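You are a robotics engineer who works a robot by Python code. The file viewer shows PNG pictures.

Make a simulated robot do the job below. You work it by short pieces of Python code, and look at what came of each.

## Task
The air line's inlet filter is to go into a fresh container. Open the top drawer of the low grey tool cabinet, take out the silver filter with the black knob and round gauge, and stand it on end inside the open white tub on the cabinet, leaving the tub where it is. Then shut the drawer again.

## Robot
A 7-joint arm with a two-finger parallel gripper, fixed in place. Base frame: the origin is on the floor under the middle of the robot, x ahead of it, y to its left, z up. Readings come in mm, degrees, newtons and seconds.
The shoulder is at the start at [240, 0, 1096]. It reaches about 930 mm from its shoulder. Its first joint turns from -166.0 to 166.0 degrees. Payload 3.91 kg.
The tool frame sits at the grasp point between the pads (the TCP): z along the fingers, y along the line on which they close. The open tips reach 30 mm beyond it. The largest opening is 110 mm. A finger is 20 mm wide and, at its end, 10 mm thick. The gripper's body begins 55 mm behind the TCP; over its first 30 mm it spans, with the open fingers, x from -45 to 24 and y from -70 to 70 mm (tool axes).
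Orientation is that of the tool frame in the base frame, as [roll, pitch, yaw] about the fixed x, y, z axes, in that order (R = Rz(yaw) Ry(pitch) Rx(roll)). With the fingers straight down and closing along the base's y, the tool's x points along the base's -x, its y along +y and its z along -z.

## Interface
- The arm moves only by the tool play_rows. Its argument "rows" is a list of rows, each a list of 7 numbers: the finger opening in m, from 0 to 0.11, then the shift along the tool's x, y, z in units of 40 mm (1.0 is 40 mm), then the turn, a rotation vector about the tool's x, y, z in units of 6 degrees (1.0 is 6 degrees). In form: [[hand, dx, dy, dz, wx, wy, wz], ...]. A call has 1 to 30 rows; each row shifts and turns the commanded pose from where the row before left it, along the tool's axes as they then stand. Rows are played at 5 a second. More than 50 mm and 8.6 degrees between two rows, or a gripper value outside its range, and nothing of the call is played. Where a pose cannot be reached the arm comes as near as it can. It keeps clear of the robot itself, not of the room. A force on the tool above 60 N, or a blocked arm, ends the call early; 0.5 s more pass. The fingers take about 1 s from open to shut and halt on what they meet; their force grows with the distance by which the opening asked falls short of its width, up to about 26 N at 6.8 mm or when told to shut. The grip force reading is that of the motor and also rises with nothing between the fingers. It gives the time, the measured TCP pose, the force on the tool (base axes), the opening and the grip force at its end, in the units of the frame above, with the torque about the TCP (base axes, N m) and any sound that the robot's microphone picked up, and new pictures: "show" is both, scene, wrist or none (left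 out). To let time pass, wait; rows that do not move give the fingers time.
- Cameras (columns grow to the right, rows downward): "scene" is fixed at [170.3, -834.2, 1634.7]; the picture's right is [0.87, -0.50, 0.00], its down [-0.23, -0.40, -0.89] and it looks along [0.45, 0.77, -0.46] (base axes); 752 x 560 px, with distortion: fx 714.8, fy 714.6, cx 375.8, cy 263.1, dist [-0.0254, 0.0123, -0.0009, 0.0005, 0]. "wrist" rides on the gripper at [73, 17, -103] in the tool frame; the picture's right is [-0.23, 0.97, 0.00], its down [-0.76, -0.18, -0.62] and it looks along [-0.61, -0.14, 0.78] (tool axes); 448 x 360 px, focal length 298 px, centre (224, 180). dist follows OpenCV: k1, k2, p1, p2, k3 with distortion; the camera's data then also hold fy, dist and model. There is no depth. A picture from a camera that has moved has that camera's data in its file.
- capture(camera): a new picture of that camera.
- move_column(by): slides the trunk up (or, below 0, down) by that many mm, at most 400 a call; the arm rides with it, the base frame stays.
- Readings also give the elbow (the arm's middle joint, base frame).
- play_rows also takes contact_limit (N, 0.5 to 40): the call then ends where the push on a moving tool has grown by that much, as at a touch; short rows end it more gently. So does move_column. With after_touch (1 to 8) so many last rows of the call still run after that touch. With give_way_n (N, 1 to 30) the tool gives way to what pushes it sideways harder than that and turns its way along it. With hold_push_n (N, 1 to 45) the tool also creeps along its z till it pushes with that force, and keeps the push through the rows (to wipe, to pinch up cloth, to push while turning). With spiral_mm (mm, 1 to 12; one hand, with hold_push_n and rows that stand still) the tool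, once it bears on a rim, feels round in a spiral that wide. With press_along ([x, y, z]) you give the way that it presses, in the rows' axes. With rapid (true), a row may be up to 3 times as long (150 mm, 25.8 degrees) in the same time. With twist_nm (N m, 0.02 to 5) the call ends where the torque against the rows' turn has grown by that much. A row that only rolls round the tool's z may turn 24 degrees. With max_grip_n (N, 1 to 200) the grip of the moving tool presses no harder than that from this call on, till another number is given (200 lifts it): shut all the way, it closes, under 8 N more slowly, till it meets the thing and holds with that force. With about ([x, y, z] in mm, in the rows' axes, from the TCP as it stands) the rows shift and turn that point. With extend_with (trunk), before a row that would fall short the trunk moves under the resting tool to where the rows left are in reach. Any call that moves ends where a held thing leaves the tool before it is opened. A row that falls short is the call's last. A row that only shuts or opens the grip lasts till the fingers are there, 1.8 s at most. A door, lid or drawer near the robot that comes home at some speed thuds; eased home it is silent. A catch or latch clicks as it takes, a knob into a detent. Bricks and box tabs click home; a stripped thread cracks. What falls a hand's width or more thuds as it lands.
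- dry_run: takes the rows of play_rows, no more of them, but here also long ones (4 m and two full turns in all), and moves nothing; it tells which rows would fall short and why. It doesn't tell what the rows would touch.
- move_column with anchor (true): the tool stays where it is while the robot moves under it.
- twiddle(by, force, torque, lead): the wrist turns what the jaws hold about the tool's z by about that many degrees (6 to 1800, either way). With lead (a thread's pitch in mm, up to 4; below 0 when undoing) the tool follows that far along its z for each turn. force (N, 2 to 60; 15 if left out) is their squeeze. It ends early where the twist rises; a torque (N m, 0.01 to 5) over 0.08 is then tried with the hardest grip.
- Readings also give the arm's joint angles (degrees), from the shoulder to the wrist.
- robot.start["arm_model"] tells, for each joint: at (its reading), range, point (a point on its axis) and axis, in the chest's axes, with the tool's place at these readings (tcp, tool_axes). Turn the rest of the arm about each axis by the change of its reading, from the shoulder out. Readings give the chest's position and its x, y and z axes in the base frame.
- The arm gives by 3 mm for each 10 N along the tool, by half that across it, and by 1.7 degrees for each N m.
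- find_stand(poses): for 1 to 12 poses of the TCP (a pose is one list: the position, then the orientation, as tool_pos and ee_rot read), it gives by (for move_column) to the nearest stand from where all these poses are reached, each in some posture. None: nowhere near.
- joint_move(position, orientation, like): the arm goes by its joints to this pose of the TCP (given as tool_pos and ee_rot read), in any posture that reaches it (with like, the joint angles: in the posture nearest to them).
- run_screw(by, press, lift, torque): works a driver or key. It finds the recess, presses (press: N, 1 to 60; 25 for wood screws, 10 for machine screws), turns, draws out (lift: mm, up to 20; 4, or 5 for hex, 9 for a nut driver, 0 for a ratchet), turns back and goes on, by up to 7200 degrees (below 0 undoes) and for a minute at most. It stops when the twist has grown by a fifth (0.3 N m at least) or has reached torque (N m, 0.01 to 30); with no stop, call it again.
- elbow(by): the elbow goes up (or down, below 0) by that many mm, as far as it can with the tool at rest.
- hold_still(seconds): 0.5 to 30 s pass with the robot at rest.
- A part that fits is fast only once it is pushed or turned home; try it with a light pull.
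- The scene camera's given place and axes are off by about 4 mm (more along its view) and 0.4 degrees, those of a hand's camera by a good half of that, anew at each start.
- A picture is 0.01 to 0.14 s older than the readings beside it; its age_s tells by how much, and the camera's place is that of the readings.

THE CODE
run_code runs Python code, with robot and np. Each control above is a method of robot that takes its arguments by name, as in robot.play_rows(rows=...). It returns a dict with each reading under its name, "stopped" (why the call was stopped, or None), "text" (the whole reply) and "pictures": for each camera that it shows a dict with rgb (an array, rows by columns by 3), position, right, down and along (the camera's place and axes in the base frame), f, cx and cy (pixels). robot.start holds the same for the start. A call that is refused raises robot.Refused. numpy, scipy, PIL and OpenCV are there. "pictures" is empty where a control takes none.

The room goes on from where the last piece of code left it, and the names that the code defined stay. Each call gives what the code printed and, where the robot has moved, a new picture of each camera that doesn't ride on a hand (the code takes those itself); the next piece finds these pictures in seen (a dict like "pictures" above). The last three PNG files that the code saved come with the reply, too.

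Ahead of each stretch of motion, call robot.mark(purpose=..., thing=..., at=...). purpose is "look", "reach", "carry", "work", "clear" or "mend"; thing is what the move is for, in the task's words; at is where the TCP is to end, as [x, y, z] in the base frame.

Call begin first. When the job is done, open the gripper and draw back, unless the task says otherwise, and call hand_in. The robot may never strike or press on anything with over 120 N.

Request:
begin()

```text
The code runs in /workdir/runs/start0.
time: 0.0
tool_pos: [482.4, -275.4, 1278.4]
ee_rot: [-179.9, 0.0, -180.0]
contact_force: [-1.1, 0.6, 1.0]
wrist_torque: [0.01, 0.01, 0.03]
width: 110.0
grip_force: 0.1
joint angles: [-12.9, 122.9, 54.5, 96.2, 49.2, 115.2, 76.3]
elbow: [531.4, 36.1, 1310.7]
trunk travel left (down, up): [-611.0, 71.0]
chest position: [139.4, -0.0, 1096.8]
chest axes: [[1.0, 0.0, 0.0], [0.0, 1.0, 0.0], [0.0, 0.0, 1.0]]
at 0 s; pictures: scene
```

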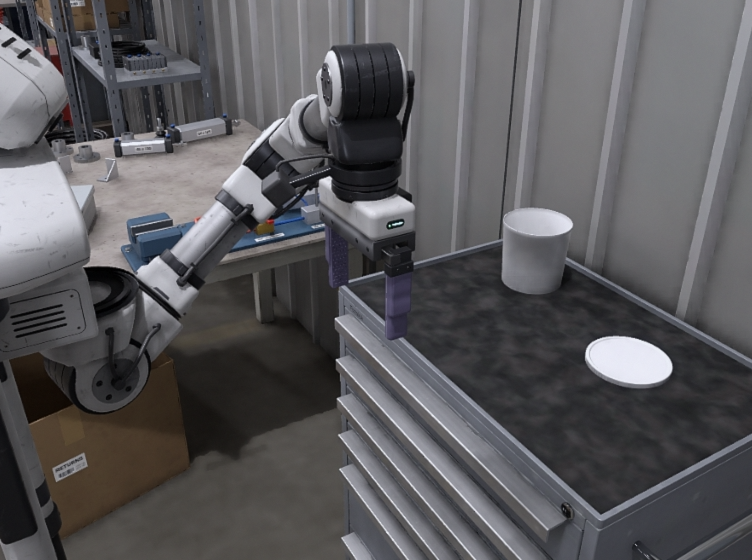

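```python
import numpy as np, cv2
from PIL import Image
s=robot.start
print({k:(v if k not in('pictures',) else list(v.keys())) for k,v in s.items()})
p=robot.capture(camera='scene'); w=robot.capture(camera='wrist')
S0=p['pictures']['scene']; W0=w['pictures']['wrist']
for P in (S0,W0): print({k:v for k,v in P.items() if k!='rgb'})
Image.fromarray(S0['rgb']).resize((1504,1120),Image.LANCZOS).save('s.png')
Image.fromarray(W0['rgb']).resize((896,720),Image.LANCZOS).save('w.png')
```

```text
{'stopped': None, 'text': 'time: 0.0\ntool_pos: [482.4, -275.4, 1278.4]\nee_rot: [-179.9, 0.0, -180.0]\ncontact_force: [-1.1, 0.6, 1.0]\nwrist_torque: [0.01, 0.01, 0.03]\nwidth: 110.0\ngrip_force: 0.1\njoint angles: [-12.9, 122.9, 54.5, 96.2, 49.2, 115.2, 76.3]\nelbow: [531.4, 36.1, 1310.7]\ntrunk travel left (down, up): [-611.0, 71.0]\nchest position: [139.4, -0.0, 1096.8]\nchest axes: [[1.0, 0.0, 0.0], [0.0, 1.0, 0.0], [0.0, 0.0, 1.0]]', 'time': 0.0, 'tool_pos': [482.4, -275.4, 1278.4], 'ee_rot': [-179.9, 0.0, -180.0], 'contact_force': [-1.1, 0.6, 1.0], 'wrist_torque': [0.01, 0.01, 0.03], 'width': 110.0, 'grip_force': 0.1, 'joint angles': [-12.9, 122.9, 54.5, 96.2, 49.2, 115.2, 76.3], 'elbow': [531.4, 36.1, 1310.7], 'trunk travel left (down, up)': [-611.0, 71.0], 'chest position': [139.4, -0.0, 1096.8], 'chest axes': [[1.0, 0.0, 0.0], [0.0, 1.0, 0.0], [0.0, 0.0, 1.0]], 'pictures': ['scene', 'wrist'], 'arm_model': {'at': [-12.88, 122.87, 54.52, 96.21, 49.15, 115.16, 76.35], 'range': [[-164.0, 164.0], [-66.0, 124.0], [-147.0, 147.0], [2.0, 147.0], [-164.0, 164.0], [-115.0, 115.0], [-172.0, 172.0]], 'point': [[100.0, 0.0, 100.0], [100.0, 0.0, 0.0], [188.4, 20.2, 58.6], [390.3, 36.9, 212.6], [394.0, -61.1, 282.5], [341.8, -276.3, 386.8], [341.8, -276.4, 316.8]], 'axis': [[0.0, 0.0, -1.0],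 [0.2229, -0.9748, 0.0], [0.8188, 0.1872, 0.5427], [0.5601, -0.4674, -0.684], [-0.2134, -0.8792, 0.426], [0.9719, -0.2356, 0.0007], [0.0004, -0.001, -1.0]], 'slides': [False, False, False, False, False, False, False], 'tcp': [341.8, -276.5, 181.8], 'tool_axes': [[-1.0, -0.0004, -0.0004], [-0.0004, 1.0, -0.001], [0.0004, -0.001, -1.0]]}}
{'position': array([ 170.3, -834.2, 1634.7]), 'right': array([ 0.8654, -0.501 ,  0.    ]), 'down': array([-0.23  , -0.3974, -0.8884]), 'along': array([ 0.4451,  0.7688, -0.4592]), 'f': 714.8, 'cx': 375.8, 'cy': 263.1, 'fy': 714.6, 'dist': array([-0.0254,  0.0123, -0.0009,  0.0005,  0.    ]), 'model': 'radial', 'age_s': 0.064}
{'position': array([ 409.6, -260. , 1381.3]), 'right': array([2.268e-01, 9.739e-01, 5.000e-04]), 'down': array([ 0.7609, -0.1775,  0.6241]), 'along': array([ 0.608 , -0.1411, -0.7814]), 'f': 298.3, 'cx': 224.0, 'cy': 180.0, 'age_s': 0.095}
at 0 s; pictures: s.png, w.png
```

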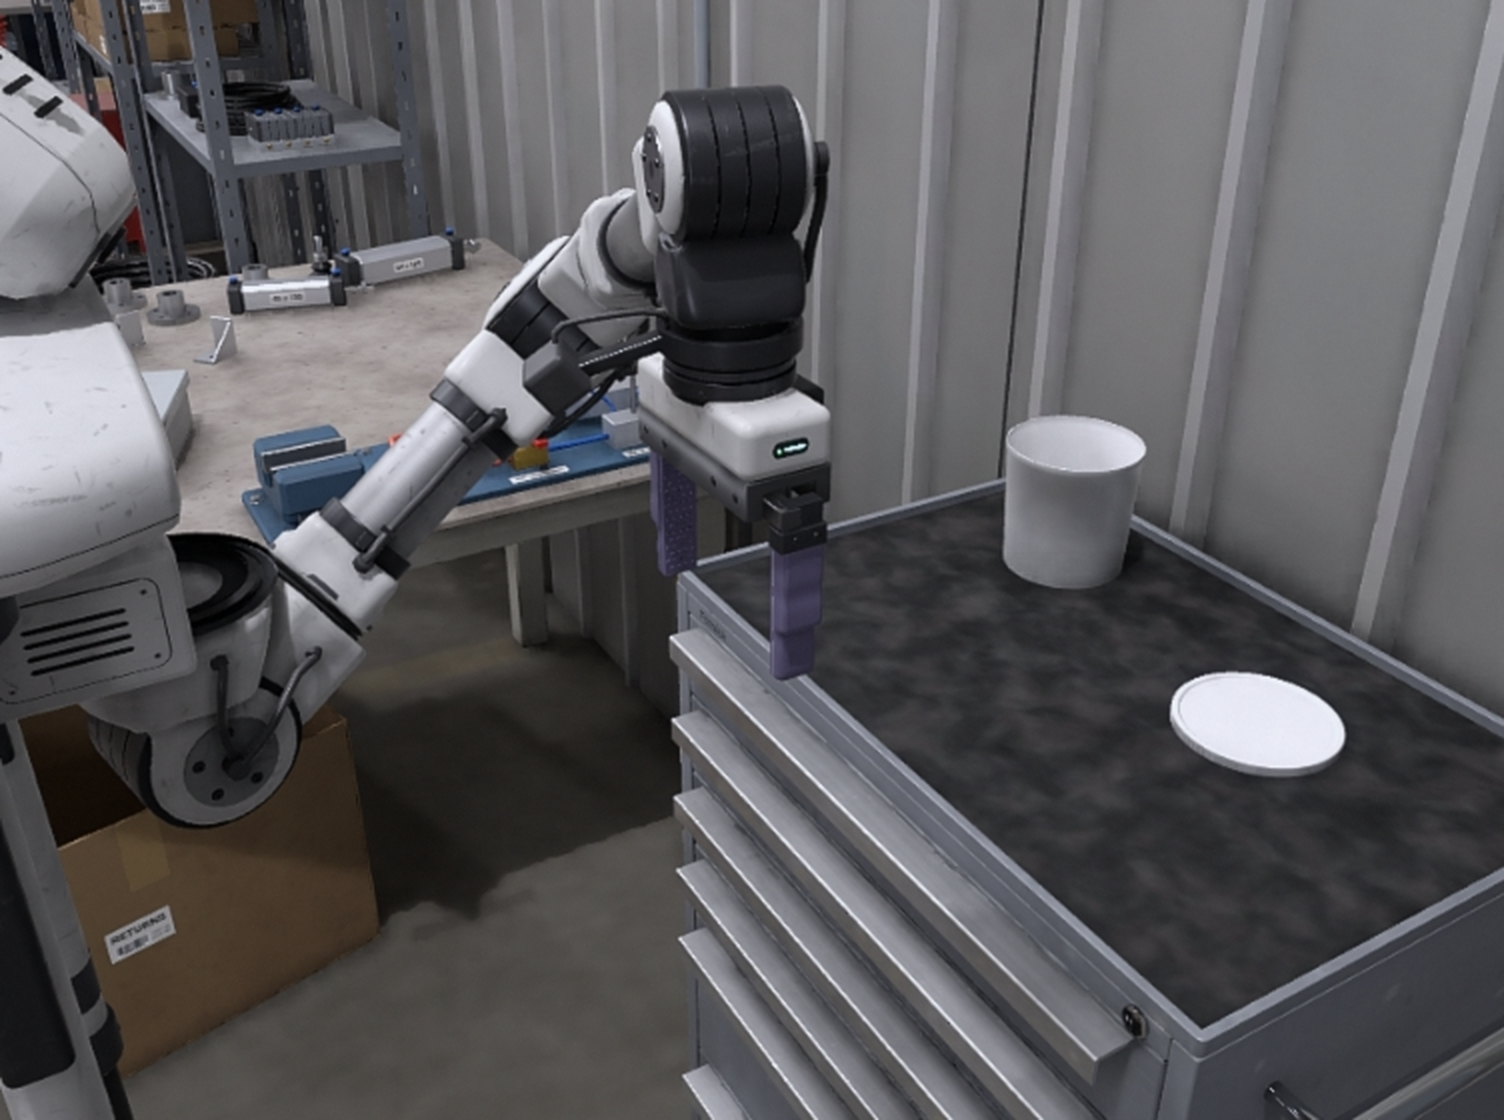

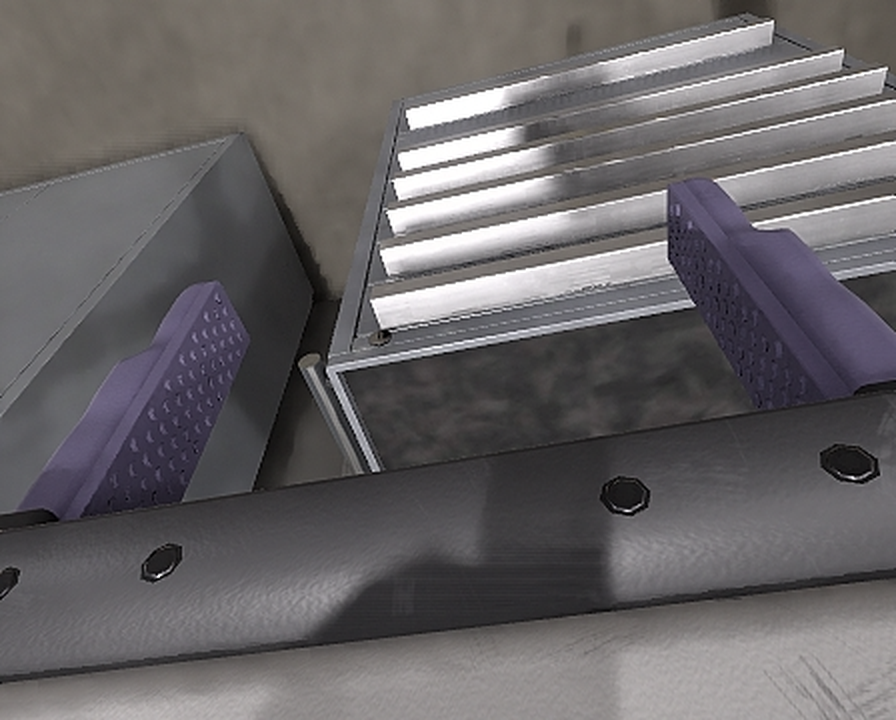

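```python
from scipy.spatial.transform import Rotation as Rot
from PIL import ImageDraw
def ray(P,u,v):
    fx=P['f']; fy=P.get('fy',fx)
    if 'dist' in P:
        K=np.array([[fx,0,P['cx']],[0,fy,P['cy']],[0,0,1.]])
        x,y=cv2.undistortPoints(np.array([[[u,v]]],float),K,np.array(P['dist']))[0,0]
    else: x=(u-P['cx'])/fx; y=(v-P['cy'])/fy
    d=x*np.array(P['right'])+y*np.array(P['down'])+np.array(P['along'])
    return np.array(P['position'],float), d/np.linalg.norm(d)
def proj(P,X):
    X=np.atleast_2d(np.array(X,float))-P['position']
    c=np.stack([X@P['right'],X@P['down'],X@P['along']],1)
    K=np.array([[P['f'],0,P['cx']],[0,P.get('fy',P['f']),P['cy']],[0,0,1.]])
    return cv2.projectPoints(c,np.zeros(3),np.zeros(3),K,np.array(P.get('dist',np.zeros(5)),float))[0][:,0]
def onplane(P,u,v,val,ax=2):
    o,d=ray(P,u,v); return o+d*(val-o[ax])/d[ax]
def tri(*obs):
    A=np.zeros((3,3));b=np.zeros(3);R=[]
    for P,u,v in obs:
        o,d=ray(P,u,v);M=np.eye(3)-np.outer(d,d);A+=M;b+=M@o;R.append((o,M))
    X=np.linalg.solve(A,b)
    return X.round(1),[round(float(np.linalg.norm(M@(X-o))),1) for o,M in R]
def crop(P,x0,y0,x1,y1,name,sc=None,grid=10,gamma=1.0,pts=None):
    a=P['rgb'][y0:y1,x0:x1]
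    if gamma!=1: a=(255*(a/255.)**gamma).astype(np.uint8)
    sc=sc or max(1,int(min(1200/(x1-x0),1000/(y1-y0))))
    im=Image.fromarray(a).resize((a.shape[1]*sc,a.shape[0]*sc),Image.BICUBIC)
    d=ImageDraw.Draw(im)
    for x in range(-(-x0//grid)*grid,x1,grid):
        X=(x-x0+.5)*sc; d.line([X,0,X,8],fill='yellow'); d.text((X+2,8),str(x),fill='yellow')
        for y in range(-(-y0//grid)*grid,y1,grid):
            Y=(y-y0+.5)*sc; d.ellipse([X-1,Y-1,X+1,Y+1],fill='yellow')
    for y in range(-(-y0//grid)*grid,y1,grid):
        Y=(y-y0+.5)*sc; d.line([0,Y,8,Y],fill='yellow'); d.text((10,Y-5),str(y),fill='yellow')
    if pts is not None:
        for u,v in pts:
            X=(u-x0+.5)*sc;Y=(v-y0+.5)*sc; d.ellipse([X-2,Y-2,X+2,Y+2],fill='red')
    im.save(name)
crop(S0,510,470,640,560,'a.png')
crop(W0,150,100,250,200,'b.png')
crop(S0,315,265,415,405,'c.png')
```

```text
at 0 s; pictures: a.png, b.png, c.png
```

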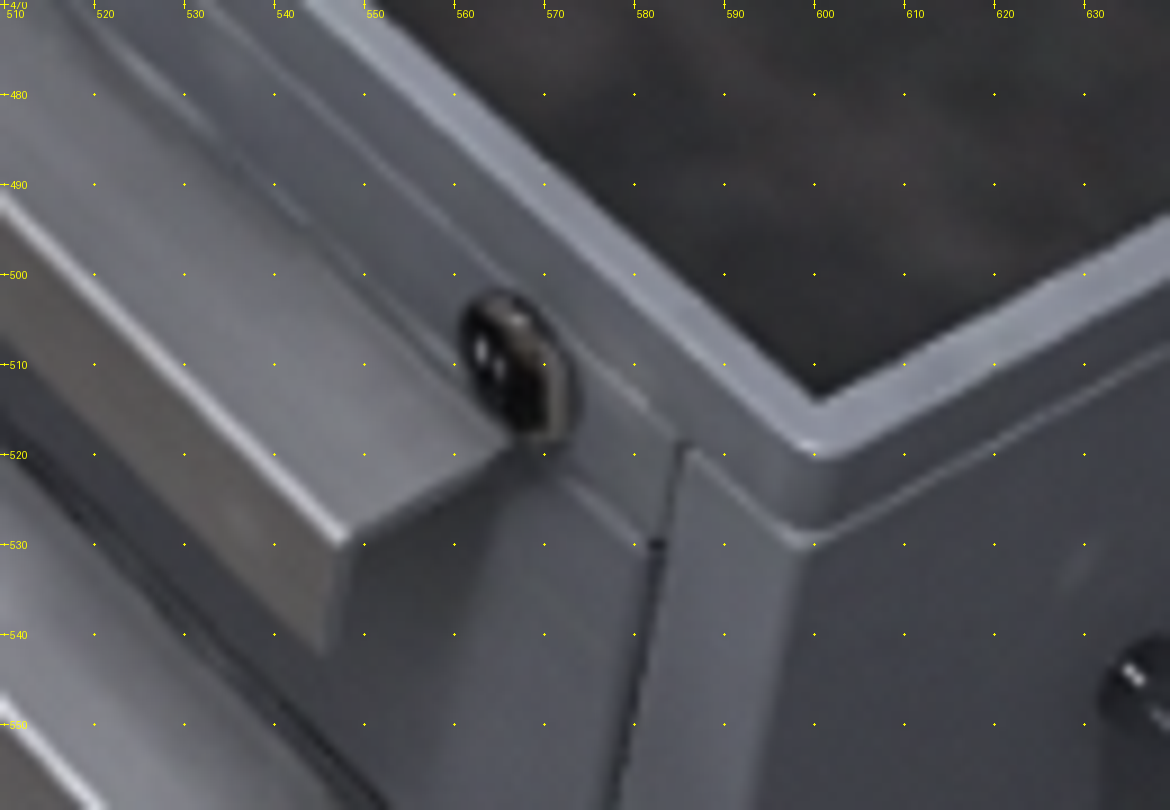

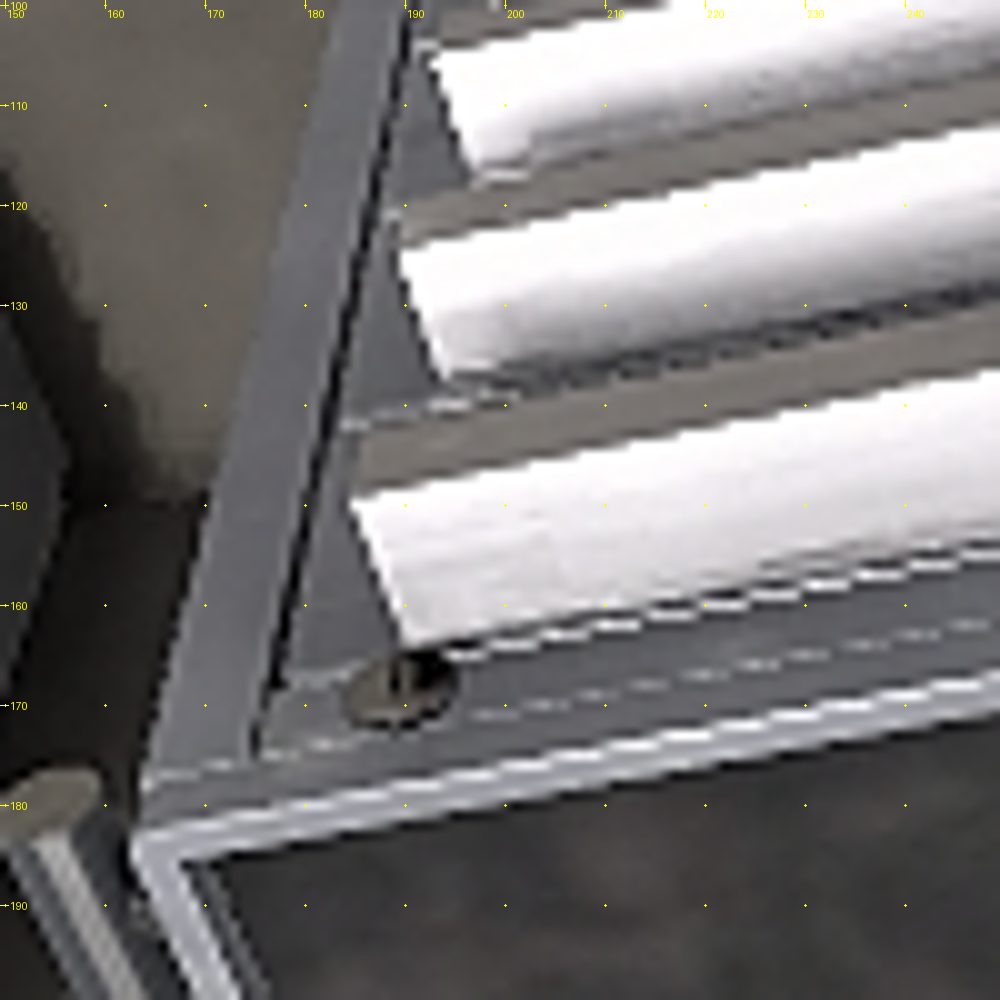

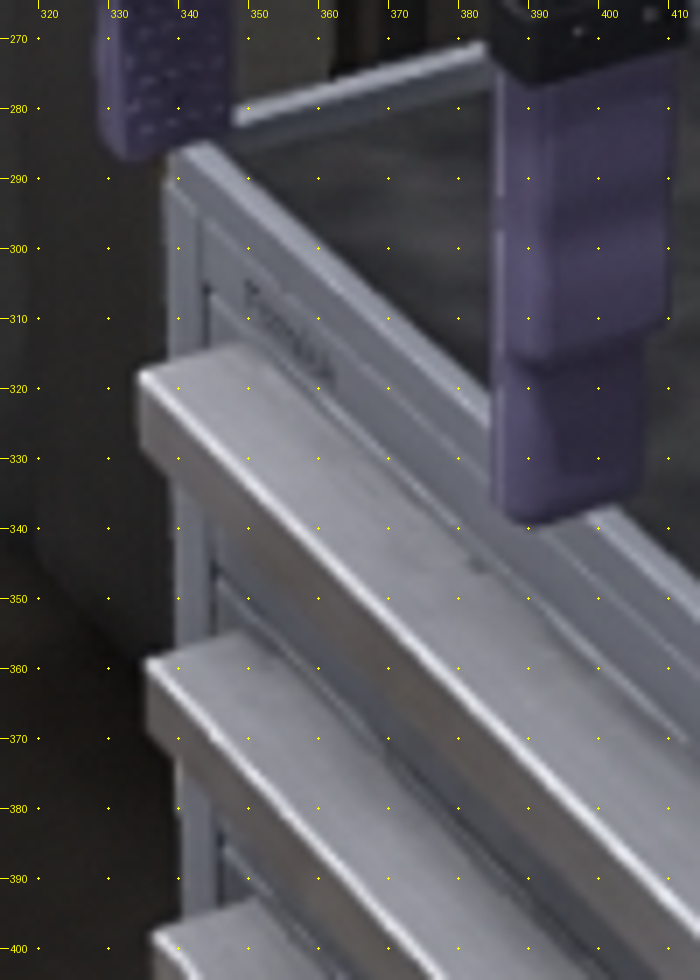

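```python
print('inner corner top',tri((S0,600.6,514.3),(W0,167.8,186)))
print('outer corner top',tri((S0,600,520.3),(W0,163,183)))
print('lock',tri((S0,565,510.3),(W0,189.5,167)))
print('handle top front',tri((S0,547.6,530),(W0,184.6,149.7)))
print('handle bot front',tri((S0,546,542.5),(W0,185.6,142.6)))
print('handle back',tri((S0,567,518.5),(W0,190.5,164.5)))
print('drawer top corner',tri((S0,582.3,530.5),(W0,177,168.5)))
crop(S0,480,190,600,310,'a.png')
crop(S0,320,300,620,560,'b.png',grid=20)
crop(W0,300,0,448,140,'c.png')
```

```text
inner corner top (array([ 715.1, -433.1,  975. ]), [1.0, 1.0])
outer corner top (array([ 707.6, -439.3,  974.5]), [0.6, 0.6])
lock (array([ 701.2, -390.9,  950.4]), [0.6, 0.6])
handle top front (array([ 673.6, -393.1,  933.6]), [1.1, 1.1])
handle bot front (array([ 673.4, -393.4,  911.3]), [0.4, 0.4])
handle back (array([ 706.5, -392.1,  934.7]), [0.9, 0.9])
drawer top corner (array([ 707.1, -418. ,  937.9]), [1.1, 1.1])
at 0 s; pictures: a.png, b.png, c.png
```

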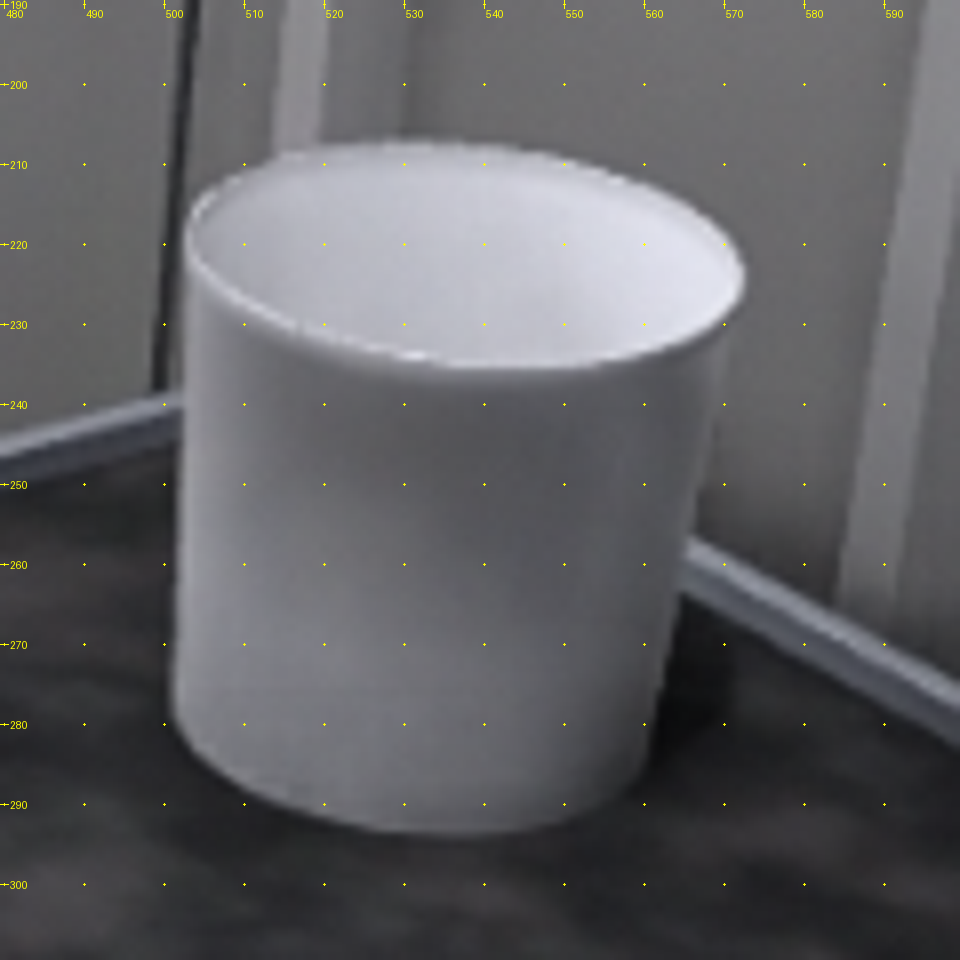

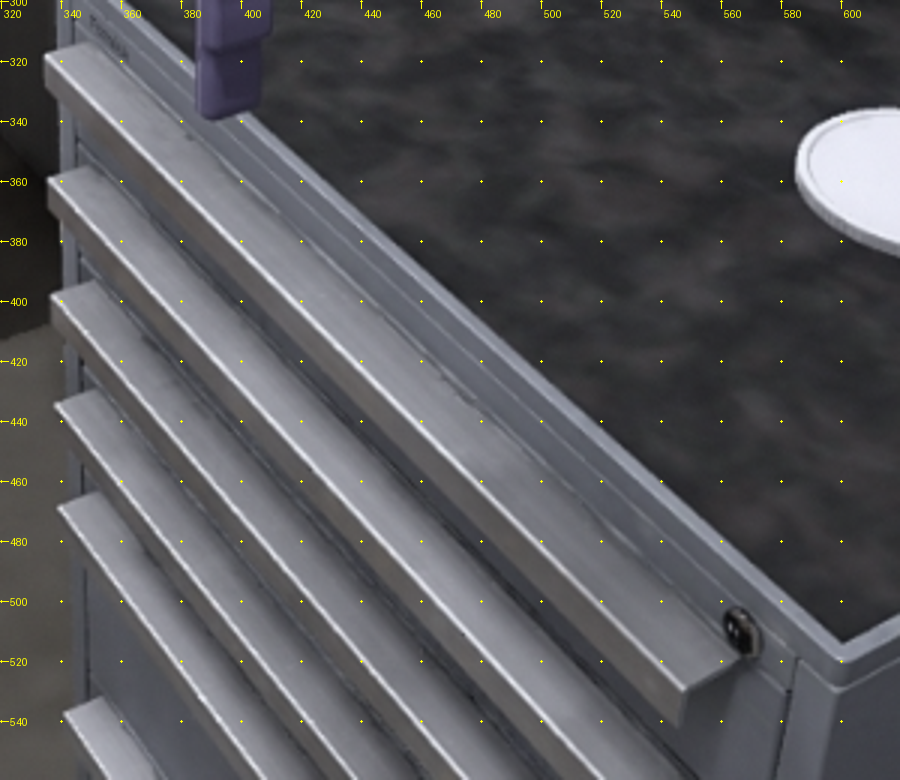

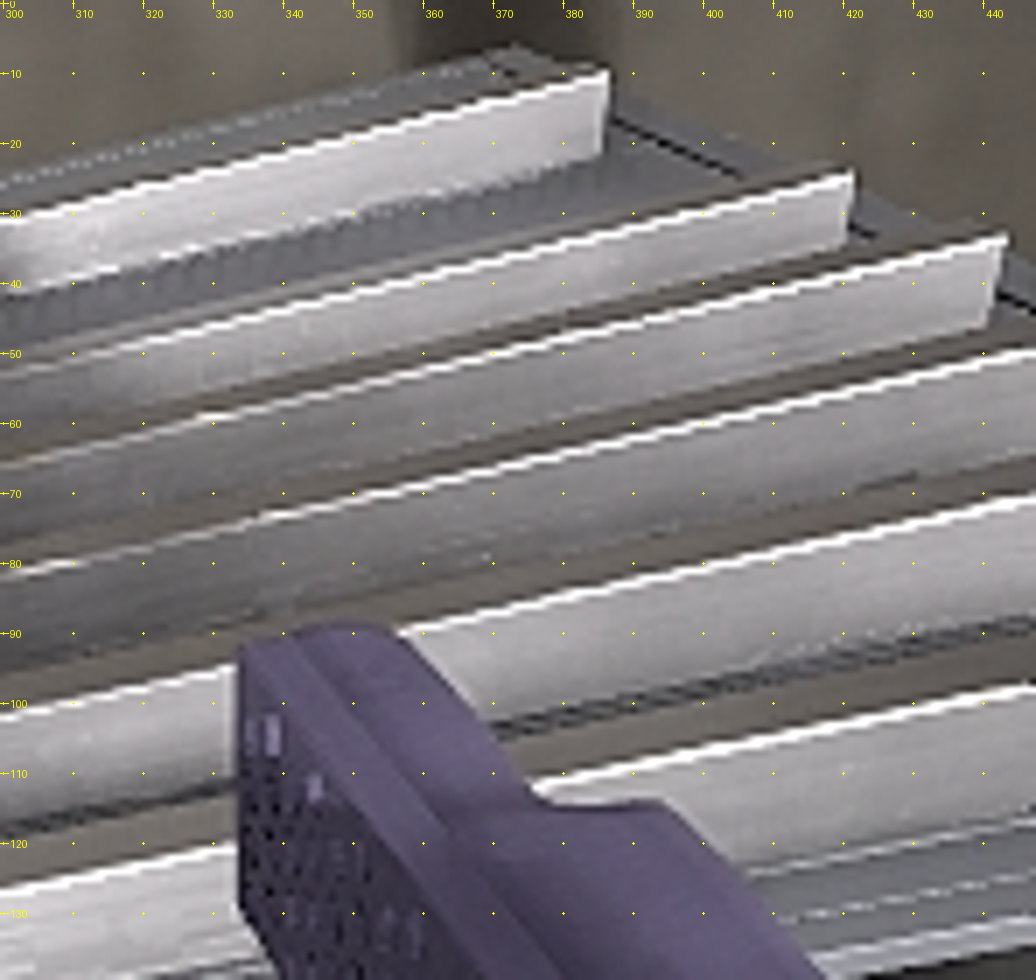

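```python
for n,(u,v,z) in dict(hfar=(334.5,318,934),hnear=(547.6,530,934),hbackfar=(349,313.5,934),cfar=(339,286,975),cnear=(600,520.3,975),r1=(480,245.5,975),r2=(566,256.5,975),r3=(599,275,975),r4=(751,363,975)).items(): print(n,onplane(S0,u,v,z).round(1))
for u,v in [(184.6,149.7),(249,136.5),(376,111.5),(447,96.5)]: print('w',onplane(W0,u,v,934).round(1))
print('h4',tri((S0,337.5,434.5),(W0,443.5,32.5)),'h5',tri((S0,338.5,469),(W0,421.5,24)),'h6',tri((S0,341,537),(W0,386.5,9.5)))
for u,v in [(334.5,318),(334.7,328),(335.5,359),(336.3,398),(337.5,434.5),(338.5,469),(341,537)]: print(onplane(S0,u,v,175,1).round(1))
from scipy.optimize import least_squares
def fitc(P,pts,z):
    X=np.array([onplane(P,u,v,z)[:2] for u,v in pts]); r=least_squares(lambda p:np.linalg.norm(X-p[:2],axis=1)-p[2],[*X.mean(0),50]); return r.x.round(1),np.abs(r.fun).max().round(1)
top=[(502.5,219),(510,211),(530,207),(550,209),(565,215),(572.5,224),(565,232),(545,235.7),(525,233.5),(510,228)]
bot=[(501,279),(510,288.5),(520,292),(535,293.7),(550,292),(558,287)]
print('bot',fitc(S0,bot,965))
for z in (1070,1080,1090,1100,1110): print(z,fitc(S0,top,z))
print('lid',fitc(S0,[(585,355),(620,336),(672,366),(635,384),(600,373),(655,345)],973))
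```

```text
hfar [671.6 184.9 934. ]
hnear [ 672.  -393.6  934. ]
hbackfar [702.5 185.6 934. ]
cfar [702.1 223.5 975. ]
cnear [ 706.4 -439.8  975. ]
r1 [1040.6  230.1  975. ]
r2 [1161.7  100.4  975. ]
r3 [1161.     8.2  975. ]
r4 [1152.  -328.2  975. ]
w [ 674.7 -393.3  934. ]
w [ 674.2 -277.2  934. ]
w [675.2 -68.4 934. ]
w [673.8  38.  934. ]
h4 (array([670.6, 179.6, 660.1]), [2.9, 2.9]) h5 (array([671. , 179.5, 567. ]), [3.6, 3.6]) h6 (array([671.3, 179.3, 365.3]), [3.4, 3.4])
[666.7 175.  940.8]
[666.5 175.  919.1]
[666.1 175.  849.6]
[665.1 175.  757.3]
[665.1 175.  665. ]
[664.8 175.  572.5]
[665.4 175.  371.7]
bot (array([1045.1,   75.4,   56.7]), np.float64(0.9))
1070 (array([1079.3,  109.1,   67.6]), np.float64(1.7))
1080 (array([1063.2,   92.4,   66.4]), np.float64(1.7))
1090 (array([1047.1,   75.7,   65.2]), np.float64(1.7))
1100 (array([1031.,   59.,   64.]), np.float64(1.6))
1110 (array([1014.9,   42.3,   62.8]), np.float64(1.6))
lid (array([ 994.5, -218.8,   67.5]), np.float64(1.5))
at 0 s; pictures: none, as the robot has not moved
```

```python
print('side cabinet',onplane(W0,120,66,0).round(),onplane(W0,158,150,0).round(), onplane(W0,0,97,0).round())
AM=robot.start['arm_model']
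def fk(q,chest=(139.4,0,1096.8)):
    pts=np.array(AM['point'],float); ax=np.array(AM['axis'],float)
    R=np.eye(3);t=np.zeros(3);out=[]
    for i in range(7):
        out.append(R@pts[i]+t)
        Ri=Rot.from_rotvec(ax[i]/np.linalg.norm(ax[i])*np.radians(q[i]-AM['at'][i])).as_matrix()
        t=R@(pts[i]-Ri@pts[i])+t; R=R@Ri
    return R@np.array(AM['tcp'])+t+chest, R@np.array(AM['tool_axes']).T, np.array(out)+chest
def Rm(e): return Rot.from_euler('xyz',e,degrees=True).as_matrix()
def eul(R): return Rot.from_matrix(R).as_euler('xyz',degrees=True)
def Rzy(z,y):
    z=np.array(z,float);z/=np.linalg.norm(z);y=np.array(y,float);y-=z*(y@z);y/=np.linalg.norm(y);return np.stack([np.cross(y,z),y,z],1)
def seg(p0,R0,p1,R1,step=40,ang=7.5,n=None):
    p0=np.array(p0,float);p1=np.array(p1,float);rv=Rot.from_matrix(R0.T@R1).as_rotvec()
    n=n or max(1,int(np.ceil(max(np.linalg.norm(p1-p0)/step,np.degrees(np.linalg.norm(rv))/ang))))
    return [(p0+(p1-p0)*k/n,R0@Rot.from_rotvec(rv*k/n).as_matrix()) for k in range(1,n+1)]
def rows_of(p0,R0,poses,hand):
    rows=[];p=np.array(p0,float);R=R0
    for i,(p1,R1) in enumerate(poses):
        h=hand[i] if hasattr(hand,'__len__') else hand
        rows.append([float(h),*map(float,R.T@(p1-p)/40),*map(float,np.degrees(Rot.from_matrix(R.T@R1).as_rotvec())/6)]);p=p1;R=R1
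    return rows
last=robot.start
def cur(): return np.array(last['tool_pos'],float),Rm(last['ee_rot'])
p0,R0=cur()
for yy in (-105,-200,-300):
  for yaw in (-30,0,30):
    for sg in (1,-1):
        Rh=Rzy([np.cos(np.radians(yaw)),np.sin(np.radians(yaw)),0],[0,0,sg])
        g=np.array([666,yy,922.])
        poses=[(g-[60,0,0],Rh),(g,Rh),(g-[150,0,0],Rh),(g-[250,0,0],Rh),(g-[330,0,0],Rh)]
        r=robot.dry_run(rows=rows_of(p0,R0,poses,.06))
        print(yy,yaw,sg,r['text'])
print(r.keys())
```

```text
side cabinet [ 732. -819.    0.] [1197. -814.    0.] [  736. -1450.     0.]
-105 -30 1 would fall short: row 1, 2, 3, 4, 5 (row 1: joint 4 at its end (1 is at the shoulder); short by 196.0 mm and 66.0 degrees; no clear posture reaches the last pose from here; it does with the tool turned by [-15.0, -26.0, 0.0] degrees about the base axes; with extend_with the robot looks for a place from which the rows are in reach)
-105 -30 -1 would fall short: row 1, 2, 3, 4, 5 (row 1: joint 4 at its end (1 is at the shoulder); short by 217.0 mm and 54.0 degrees; no clear posture reaches the last pose from here; it does with the tool turned by [-15.0, -26.0, 0.0] degrees about the base axes; with extend_with the robot looks for a place from which the rows are in reach)
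-105 0 1 would fall short: row 1, 2, 3, 4, 5 (row 1: joint 2, 6 at its end (1 is at the shoulder); short by 354.0 mm and 103.0 degrees; no clear posture reaches the last pose from here; it does with the tool turned by [0.0, 0.0, 30.0] degrees about the base axes; with extend_with the robot looks for a place from which the rows are in reach)
-105 0 -1 would fall short: row 1, 2, 3, 4, 5 (row 1: joint 4 at its end (1 is at the shoulder); short by 226.0 mm and 65.0 degrees; no clear posture reaches the last pose from here; it does with the tool turned by [0.0, -30.0, 0.0] degrees about the base axes; with extend_with the robot looks for a place from which the rows are in reach)
-105 30 1 would fall short: row 1, 2, 3, 4, 5 (row 1: joint 2, 6 at its end (1 is at the shoulder); short by 391.0 mm and 100.0 degrees; another posture of the arm reaches the last pose; with extend_with the robot looks for a place from which the rows are in reach)
-105 30 -1 would fall short: row 1, 2, 3, 4, 5 (row 1: joint 4 at its end (1 is at the shoulder); short by 216.0 mm and 72.0 degrees; another posture of the arm reaches the last pose; with extend_with the robot looks for a place from which the rows are in reach)
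-200 -30 1 would fall short: row 1, 2, 3, 4, 5 (row 1: joint 4 at its end (1 is at the shoulder); short by 148.0 mm and 54.0 degrees; no clear posture reaches the last pose from here; with extend_with the robot looks for a place from which the rows are in reach)
-200 -30 -1 would fall short: row 1, 2, 3, 4, 5 (row 1: joint 4 at its end (1 is at the shoulder); short by 186.0 mm and 50.0 degrees; no clear posture reaches the last pose from here; with extend_with the robot looks for a place from which the rows are in reach)
-200 0 1 would fall short: row 1, 2, 3, 4, 5 (row 1: joint 2, 6 at its end (1 is at the shoulder); short by 346.0 mm and 109.0 degrees; no clear posture reaches the last pose from here; it does with the tool turned by [0.0, 11.0, 11.0] degrees about the base axes; with extend_with the robot looks for a place from which the rows are in reach)
-200 0 -1 would fall short: row 1, 2, 3, 4, 5 (row 1: joint 4 at its end (1 is at the shoulder); short by 189.0 mm and 59.0 degrees; no clear posture reaches the last pose from here; it does with the tool turned by [0.0, 11.0, 11.0] degrees about the base axes; with extend_with the robot looks for a place from which the rows are in reach)
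-200 30 1 would fall short: row 1, 2, 3, 4, 5 (row 1: joint 2, 6 at its end (1 is at the shoulder); short by 363.0 mm and 100.0 degrees; another posture of the arm reaches the last pose; with extend_with the robot looks for a place from which the rows are in reach)
-200 30 -1 would fall short: row 1, 2, 3, 4 (row 1: joint 2, 6 at its end (1 is at the shoulder); short by 88.0 mm and 32.0 degrees; another posture of the arm reaches the last pose; with extend_with the robot looks for a place from which the rows are in reach)
-300 -30 1 would fall short: row 1, 2, 3, 4, 5 (row 1: joint 2, 5 at its end (1 is at the shoulder); short by 35.0 mm and 13.0 degrees; another posture of the arm reaches the last pose; with extend_with the robot looks for a place from which the rows are in reach)
-300 -30 -1 would fall short: row 1, 2, 3, 4, 5 (row 1: joint 4 at its end (1 is at the shoulder); short by 146.0 mm and 40.0 degrees; another posture of the arm reaches the last pose; with extend_with the robot looks for a place from which the rows are in reach)
-300 0 1 would fall short: row 1, 3, 4, 5 (row 1: joint 2, 6 at its end (1 is at the shoulder); short by 340.0 mm and 109.0 degrees; another posture of the arm reaches the last pose; with extend_with the robot looks for a place from which the rows are in reach)
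-300 0 -1 would fall short: row 3, 4, 5 (row 3: joint 3, 6 at its end (1 is at the shoulder); short by 62.0 mm and 1.0 degrees; another posture of the arm reaches the last pose; with extend_with the robot looks for a place from which the rows are in reach)
-300 30 1 would fall short: row 1, 2, 3, 4, 5 (row 1: joint 2, 6 at its end (1 is at the shoulder); short by 357.0 mm and 100.0 degrees; another posture of the arm reaches the last pose; with extend_with the robot looks for a place from which the rows are in reach)
-300 30 -1 would fall short: row 3, 4, 5 (row 3: joint 3, 6 at its end (1 is at the shoulder); short by 102.0 mm and 1.0 degrees; the last pose is in reach with the trunk moved by -50.0 mm; with extend_with the robot looks for a place from which the rows are in reach)
dict_keys(['stopped', 'text', 'would fall short', 'pictures'])
at 0 s; pictures: scene
```

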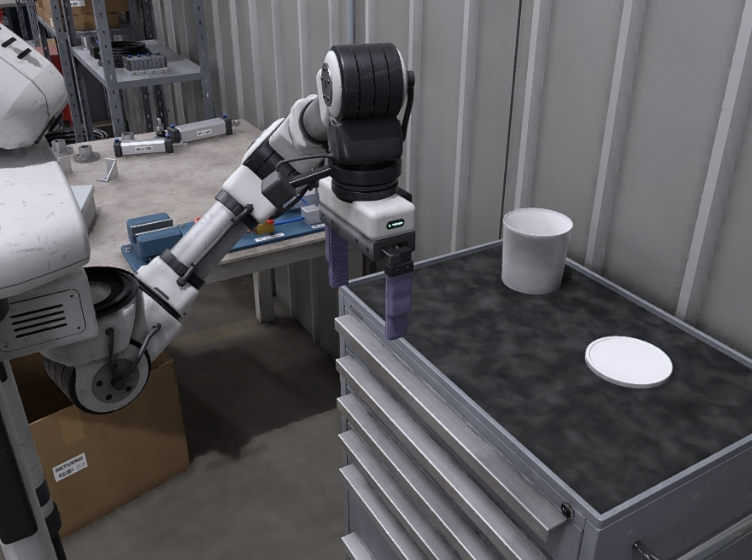

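```python
CH=np.array([139.4,0,1096.8])
def axes_at(q):
    ax=np.array(AM['axis'],float);R=np.eye(3);o=[]
    for i in range(7):
        o.append(R@ax[i]);R=R@Rot.from_rotvec(ax[i]/np.linalg.norm(ax[i])*np.radians(q[i]-AM['at'][i])).as_matrix()
    return np.array(o)
t,R,pt=fk(np.zeros(7),np.zeros(3));print(t.round(1),R.round(3),pt.round(1),axes_at(np.zeros(7)).round(3),sep='\n')
```

```text
[ 9.990e+01 -1.000e-01 -9.249e+02]
[[-1.  0. -0.]
 [ 0.  1. -0.]
 [ 0. -0. -1.]]
[[ 1.000e+02  0.000e+00  1.000e+02]
 [ 1.000e+02  0.000e+00  0.000e+00]
 [ 1.000e+02 -0.000e+00 -1.080e+02]
 [ 1.353e+02  0.000e+00 -3.600e+02]
 [ 1.000e+02 -1.000e-01 -4.751e+02]
 [ 9.990e+01 -1.000e-01 -7.199e+02]
 [ 9.990e+01 -1.000e-01 -7.899e+02]]
[[ 0.  0. -1.]
 [-0. -1.  0.]
 [-0. -0. -1.]
 [ 0. -1.  0.]
 [-0. -0. -1.]
 [-0. -1.  0.]
 [-0. -0. -1.]]
at 0 s; pictures: none, as the robot has not moved
```

```python
def Rz(a): a=np.radians(a);c,s=np.cos(a),np.sin(a);return np.array([[c,-s,0],[s,c,0],[0,0,1]])
def Ry(a): a=np.radians(a);c,s=np.cos(a),np.sin(a);return np.array([[c,0,s],[0,1,0],[-s,0,c]])
def Rx(a): a=np.radians(a);c,s=np.cos(a),np.sin(a);return np.array([[1,0,0],[0,c,-s],[0,s,c]])
T0=np.diag([-1.,1,-1]); RNG=np.array(AM['range'])
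def wrap(a): return (a+180)%360-180
def zyz(M):
    b=np.degrees(np.arccos(np.clip(M[2,2],-1,1)));a=np.degrees(np.arctan2(M[1,2],M[0,2]));c=np.degrees(np.arctan2(M[2,1],-M[2,0]))
    return [(-a,-b,-c),(-wrap(a+180),b,-wrap(c+180))]
def ik(p,R,psi,zc=1096.8):
    S=np.array([239.4,0,zc]);W=np.array(p)-205*R[:,2];d=W-S;D=np.linalg.norm(d);L=np.hypot(35.3,360)
    if D>2*L: return []
    q4=180-2*np.degrees(np.arcsin(D/2/L))+2*np.degrees(np.arctan2(35.3,360))
    e0=np.array([35.3,0,-360]);w0=e0+Ry(-q4)@np.array([-35.3,0,-360])
    u0=w0/np.linalg.norm(w0);v0=e0-u0*(e0@u0);v0/=np.linalg.norm(v0)
    u=d/D;a=np.array([0,0,1.])-u*u[2];a/=np.linalg.norm(a);b=np.cross(u,a)
    v=a*np.cos(np.radians(psi))+b*np.sin(np.radians(psi))
    Ru=np.stack([u,v,np.cross(u,v)],1)@np.stack([u0,v0,np.cross(u0,v0)],1).T
    Rw=(Ru@Ry(-q4)).T@R@T0.T;E=S+Ru@e0;out=[]
    for s in zyz(Ru):
        for w in zyz(Rw):
            q=np.array([*s,q4,*w]);m=min((q-RNG[:,0]).min(),(RNG[:,1]-q).min());out.append((m,q,E))
    return out
def psi_of(r):
    R=Rm(r['ee_rot']);S=np.array(r['chest position'])+[100,0,0];W=np.array(r['tool_pos'])-205*R[:,2];u=W-S;u/=np.linalg.norm(u)
    a=np.array([0,0,1.])-u*u[2];a/=np.linalg.norm(a);b=np.cross(u,a);e=np.array(r['elbow'])-S;return np.degrees(np.arctan2(e@b,e@a))
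ps=psi_of(last);print(ps,[(round(m),q.round(1)) for m,q,E in ik(p0,R0,ps)])
def spans(p,R,zc=1096.8):
    o=[]
    for k in range(4):
        ok=[ps for ps in range(-180,180,5) if ik(p,R,ps,zc) and ik(p,R,ps,zc)[k][0]>0]
        sp=[];
        for x in ok:
            if sp and sp[-1][1]==x-5: sp[-1][1]=x
            else: sp.append([x,x])
        o.append(sp)
    return o
for yy in (-200,-300,-350,150):
  for yaw in (-30,0,30):
    for sg in (1,-1):
        Rh=Rzy([np.cos(np.radians(yaw)),np.sin(np.radians(yaw)),0],[0,0,sg])
        print(yy,yaw,sg)
        for dx in (0,150,300): print('    ',dx,spans([666-dx,yy,922],Rh)[2:])
```

```text
-83.72857607870246 [(-57, array([ 167. , -122.7, -125.6,   96.3, -130.8, -115.2, -103.5])), (-57, array([ 167. , -122.7, -125.6,   96.3,   49.2,  115.2,   76.5])), (0, array([ -13. ,  122.7,   54.4,   96.3, -130.8, -115.2, -103.5])), (0, array([-13. , 122.7,  54.4,  96.3,  49.2, 115.2,  76.5]))]
-200 -30 1
     0 [[[-170, -40], [40, 90], [115, 170]], [[-145, -115], [-95, -40], [45, 170]]]
     150 [[], []]
     300 [[], []]
-200 -30 -1
     0 [[[-170, -115], [-95, -40], [40, 170]], [[-145, -40], [45, 90], [115, 170]]]
     150 [[], []]
     300 [[], []]
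-200 0 1
     0 [[[-170, -80], [-40, -35], [35, 100], [110, 165]], [[-170, -115], [-90, -80], [-40, -35], [35, 110], [130, 165]]]
     150 [[[-160, -135], [45, 115], [155, 160]], [[-160, -135], [45, 115], [155, 160]]]
     300 [[[45, 50], [105, 160]], [[45, 50], [115, 160]]]
-200 0 -1
     0 [[[-170, -115], [-90, -80], [-40, -35], [35, 165]], [[-170, -80], [-40, -35], [35, 100], [110, 110], [130, 165]]]
     150 [[[-160, -135], [45, 115], [155, 160]], [[-160, -135], [45, 115], [155, 160]]]
     300 [[[45, 50], [115, 160]], [[45, 50], [105, 160]]]
-200 30 1
     0 [[[-180, -145], [35, 85], [105, 175]], [[-180, -145], [35, 100], [115, 175]]]
     150 [[[-175, -165], [35, 70], [95, 150], [175, 175]], [[-175, -165], [35, 95], [115, 150], [175, 175]]]
     300 [[[-35, -35], [35, 50], [155, 170]], [[-35, -35], [35, 75], [155, 170]]]
-200 30 -1
     0 [[[-180, -145], [35, 85], [115, 175]], [[-180, -145], [35, 175]]]
     150 [[[-175, -165], [35, 70], [95, 95], [115, 150], [175, 175]], [[-175, -165], [35, 150], [175, 175]]]
     300 [[[-35, -35], [35, 50], [155, 170]], [[-35, -35], [35, 75], [155, 170]]]
-300 -30 1
     0 [[[-175, -35], [35, 95], [115, 170]], [[-175, -115], [-90, -55], [35, 140]]]
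     150 [[[-160, -80], [40, 95], [115, 125], [160, 160]], [[-160, -120], [-90, -80], [40, 120], [160, 160]]]
     300 [[], []]
-300 -30 -1
     0 [[[-175, -115], [-90, -35], [35, 170]], [[-175, -55], [35, 95], [115, 140]]]
     150 [[[-160, -120], [-90, -80], [40, 125], [160, 160]], [[-160, -80], [40, 95], [115, 120], [160, 160]]]
     300 [[], []]
-300 0 1
     0 [[[-180, -95], [-50, -35], [35, 100], [110, 175]], [[-180, -120], [-95, -95], [-50, -35], [35, 175]]]
     150 [[[-175, -140], [35, 90], [105, 135], [170, 175]], [[-175, -140], [35, 100], [110, 135], [170, 175]]]
     300 [[[-175, -170], [35, 65], [145, 175]], [[-175, -170], [35, 65], [145, 175]]]
-300 0 -1
     0 [[[-180, -120], [-95, -95], [-50, -35], [35, 175]], [[-180, -95], [-50, -35], [35, 100], [110, 175]]]
     150 [[[-175, -140], [35, 90], [110, 135], [170, 175]], [[-175, -140], [35, 135], [170, 175]]]
     300 [[[-175, -170], [35, 65], [145, 175]], [[-175, -170], [35, 65], [145, 175]]]
-300 30 1
     0 [[[-180, -150], [35, 80], [105, 175]], [[-180, -150], [35, 100], [120, 175]]]
     150 [[[-180, -170], [35, 70], [100, 175]], [[-180, -170], [35, 95], [115, 175]]]
     300 [[[35, 55], [95, 120], [145, 170]], [[35, 95], [120, 120], [145, 170]]]
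-300 30 -1
     0 [[[-180, -150], [35, 80], [120, 175]], [[-180, -150], [35, 175]]]
     150 [[[-180, -170], [35, 70], [115, 175]], [[-180, -170], [35, 175]]]
     300 [[[35, 55], [95, 95], [120, 120], [145, 170]], [[35, 120], [145, 170]]]
-350 -30 1
     0 [[[-180, -35], [35, 95], [115, 175]], [[-180, -115], [-90, -65], [35, 130], [170, 175]]]
     150 [[[-165, -80], [40, 95], [110, 130], [165, 165]], [[-165, -115], [-90, -80], [40, 115], [165, 165]]]
     300 [[[-165, -140], [40, 65], [130, 165]], [[-165, -140], [40, 65], [130, 165]]]
-350 -30 -1
     0 [[[-180, -115], [-90, -35], [35, 175]], [[-180, -65], [35, 95], [115, 130], [170, 175]]]
     150 [[[-165, -115], [-90, -80], [40, 130], [165, 165]], [[-165, -80], [40, 95], [110, 115], [165, 165]]]
     300 [[[-165, -140], [40, 65], [130, 165]], [[-165, -140], [40, 65], [130, 165]]]
-350 0 1
     0 [[[-180, -100], [-55, -35], [35, 175]], [[-180, -120], [-55, -35], [35, 175]]]
     150 [[[-180, -140], [35, 90], [105, 175]], [[-180, -140], [35, 100], [110, 175]]]
     300 [[[-180, -165], [35, 70]], [[-180, -165], [35, 80]]]
-350 0 -1
     0 [[[-180, -120], [-55, -35], [35, 175]], [[-180, -100], [-55, -35], [35, 175]]]
     150 [[[-180, -140], [35, 90], [110, 175]], [[-180, -140], [35, 175]]]
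     300 [[[-180, -165], [35, 70]], [[-180, -165], [35, 80]]]
-350 30 1
     0 [[[-180, -150], [35, 75], [105, 175]], [[-180, -150], [35, 100], [120, 175]]]
     150 [[[-180, -170], [35, 65], [100, 175]], [[-180, -170], [35, 95], [120, 175]]]
     300 [[[35, 55], [95, 170]], [[35, 95], [120, 170]]]
-350 30 -1
     0 [[[-180, -150], [35, 75], [120, 175]], [[-180, -150], [35, 175]]]
     150 [[[-180, -170], [35, 65], [120, 175]], [[-180, -170], [35, 175]]]
     300 [[[35, 55], [95, 95], [120, 170]], [[35, 170]]]
150 -30 1
     0 [[[-180, -110], [-90, -35], [140, 175]], [[-180, -35], [140, 175]]]
     150 [[[-170, -165], [-135, -115], [-95, -95], [-75, -40], [165, 170]], [[-170, -165], [-135, -40], [165, 170]]]
     300 [[[-165, -130], [-45, -40], [40, 40]], [[-165, -130], [-70, -40], [40, 40]]]
150 -30 -1
     0 [[[-180, -105], [-90, -35], [140, 175]], [[-180, -110], [-100, -35], [140, 175]]]
     150 [[[-170, -165], [-135, -95], [-75, -40], [165, 170]], [[-170, -165], [-135, -115], [-95, -40], [165, 170]]]
     300 [[[-165, -130], [-45, -40], [40, 40]], [[-165, -130], [-70, -40], [40, 40]]]
150 0 1
     0 [[[-165, -40], [40, 40], [60, 90], [120, 170]], [[-165, -140], [-115, -110], [-95, -40], [75, 170]]]
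     150 [[], []]
     300 [[], []]
150 0 -1
     0 [[[-165, -110], [-95, -40], [40, 40], [60, 170]], [[-165, -140], [-115, -40], [75, 90], [120, 170]]]
     150 [[], []]
     300 [[], []]
150 30 1
     0 [[[-165, -40], [40, 95], [115, 165]], [[-165, -115], [-90, -60], [40, 130], [165, 165]]]
     150 [[], []]
     300 [[], []]
150 30 -1
     0 [[[-165, -115], [-90, -40], [40, 165]], [[-165, -60], [40, 95], [115, 130], [165, 165]]]
     150 [[], []]
     300 [[], []]
at 0 s; pictures: none, as the robot has not moved
```

```python
print('box corner floor',onplane(S0,189,465,0).round(),onplane(S0,62,537,0).round(),'bench leg',onplane(S0,265,322,0).round())
from scipy.interpolate import CubicSpline, PchipInterpolator
def bez(P,s):
    P=[np.array(x,float) for x in P]
    while len(P)>1: P=[a+(b-a)*s for a,b in zip(P[:-1],P[1:])]
    return P[0]
def slerp(R0,R1,s): return R0@Rot.from_rotvec(Rot.from_matrix(R0.T@R1).as_rotvec()*s).as_matrix()
def resample(f,step=38,ang=7,ease=True,nmin=1):
    ss=np.linspace(0,1,300);P=[f(s) for s in ss]
    c=[0]+[max(np.linalg.norm(b[0]-a[0])/step,np.degrees(Rot.from_matrix(a[1].T@b[1]).magnitude())/ang)+1e-9 for a,b in zip(P[:-1],P[1:])]
    c=np.cumsum(c);n=max(nmin,int(np.ceil(c[-1]+(1.0 if ease else 0))))
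    w=np.ones(n)
    if ease and n>2: w[0]=w[-1]=.5
    t=np.cumsum(w)/w.sum()*c[-1]
    return [f(np.interp(x,c,ss)) for x in t]
def Rh_(yaw,sg=-1): return Rzy([np.cos(np.radians(yaw)),np.sin(np.radians(yaw)),0],[0,0,sg])
for yy in (60,100,140):
  for yaw in (-30,-38):
    Rh=Rh_(yaw);g=np.array([667,yy,922.]);pre=g-Rh[:,2]*75
    f=lambda s:(bez([p0,[600,-50,1270],[620,yy+60,1150],pre],s),slerp(R0,Rh,min(1,s/.92)))
    poses=resample(f,45,8)
    n=len(poses)
    D=[np.linalg.norm(p-205*R[:,2]-[239.4,0,1096.8]) for p,R in poses]
    r=robot.dry_run(rows=rows_of(p0,R0,poses+[(g-[d,0,0],Rh) for d in (0,100,150,200,250,300,350)],.06))
    print(yy,yaw,n,round(min(D)),r['text'])
```

```text
box corner floor [521. 975.   0.] [115. 870.   0.] bench leg [1066. 1664.    0.]
60 -30 16 291 would fall short: row 19, 20, 21, 22, 23 (row 19: joint 4 at its end (1 is at the shoulder); short by 37.0 mm and 0.0 degrees; no clear posture reaches the last pose from here; with extend_with the robot looks for a place from which the rows are in reach)
60 -38 16 321 would fall short: row 20, 21, 22, 23 (row 20: joint 4 at its end (1 is at the shoulder); short by 30.0 mm and 0.0 degrees; no clear posture reaches the last pose from here; it does with the tool turned by [-18.0, -24.0, 0.0] degrees about the base axes; with extend_with the robot looks for a place from which the rows are in reach)
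100 -30 16 317 would fall short: row 20, 21, 22, 23 (row 20: joint 4 at its end (1 is at the shoulder); short by 13.0 mm and 0.0 degrees; no clear posture reaches the last pose from here; it does with the tool turned by [-15.0, -26.0, 0.0] degrees about the base axes; with extend_with the robot looks for a place from which the rows are in reach)
100 -38 16 346 would fall short: row 23 (row 23: the arm would meet the robot's body; short by 46.0 mm and 0.0 degrees; no clear posture reaches the last pose from here; it does with the tool turned by [-18.0, -24.0, 0.0] degrees about the base axes; with extend_with the robot looks for a place from which the rows are in reach)
140 -30 17 343 would fall short: row 24 (row 24: the arm would meet the robot's body; short by 18.0 mm and 0.0 degrees; the last pose is in reach with the trunk moved by -250.0 mm; with extend_with the robot looks for a place from which the rows are in reach)
140 -38 16 369 would fall short: row 23 (row 23: the arm would meet the robot's body; short by 41.0 mm and 0.0 degrees; the last pose is in reach with the trunk moved by -100.0 mm; with extend_with the robot looks for a place from which the rows are in reach)
at 0 s; pictures: scene
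```

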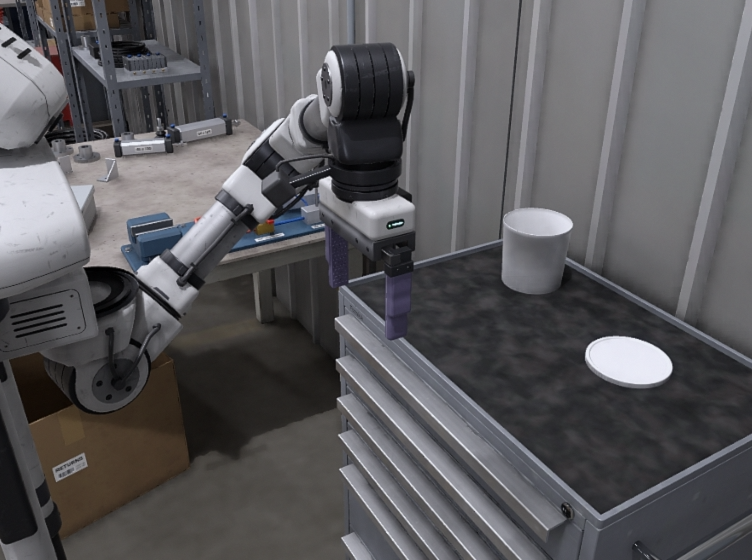

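```python
def brief(r): print({k:r.get(k) for k in ('stopped','time','tool_pos','ee_rot','contact_force','wrist_torque','width','grip_force','joint angles','elbow','chest position')}); print([l for l in r['text'].split('\n') if not l.split(':')[0] in ('time','tool_pos','ee_rot','contact_force','wrist_torque','width','grip_force','joint angles','elbow','chest position','chest axes','trunk travel left (down, up)')])
Rh=Rh_(-32);G=np.array([667,140,922.]);pre=G-Rh[:,2]*75
f=lambda s:(bez([p0,[600,-50,1270],[600,200,1130],pre],s),slerp(R0,Rh,min(1,s/.92)))
poses=resample(f,40,7);n=len(poses)
print(n,robot.dry_run(rows=rows_of(p0,R0,poses+[(G-[d,0,0],Rh) for d in (0,100,200,250,300,320)],.06))['text'])
chk=robot.dry_run(rows=rows_of(p0,R0,poses+[(G-[d,0,0],Rh) for d in (0,100,200,250,300)],.06))
print(chk)
if 'row ' not in chk['text']:
    robot.mark(purpose='reach',thing='top drawer handle',at=pre.tolist())
    last=robot.play_rows(rows=rows_of(p0,R0,poses,[.11]*5+[.06]*(n-5)),show='both');brief(last)
    W1=last['pictures']['wrist'];S1=last['pictures']['scene']
    pts=[[x,y,z] for y in (60,100,140,182) for x,z in ((673,934),(673,911),(705,934))]
    crop(W1,0,0,448,360,'a.png',grid=20,pts=proj(W1,pts))
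```

```text
18 every row is in reach
{'stopped': None, 'text': 'every row is in reach', 'every row is in reach': '', 'pictures': {}}
at 0 s; pictures: scene
```

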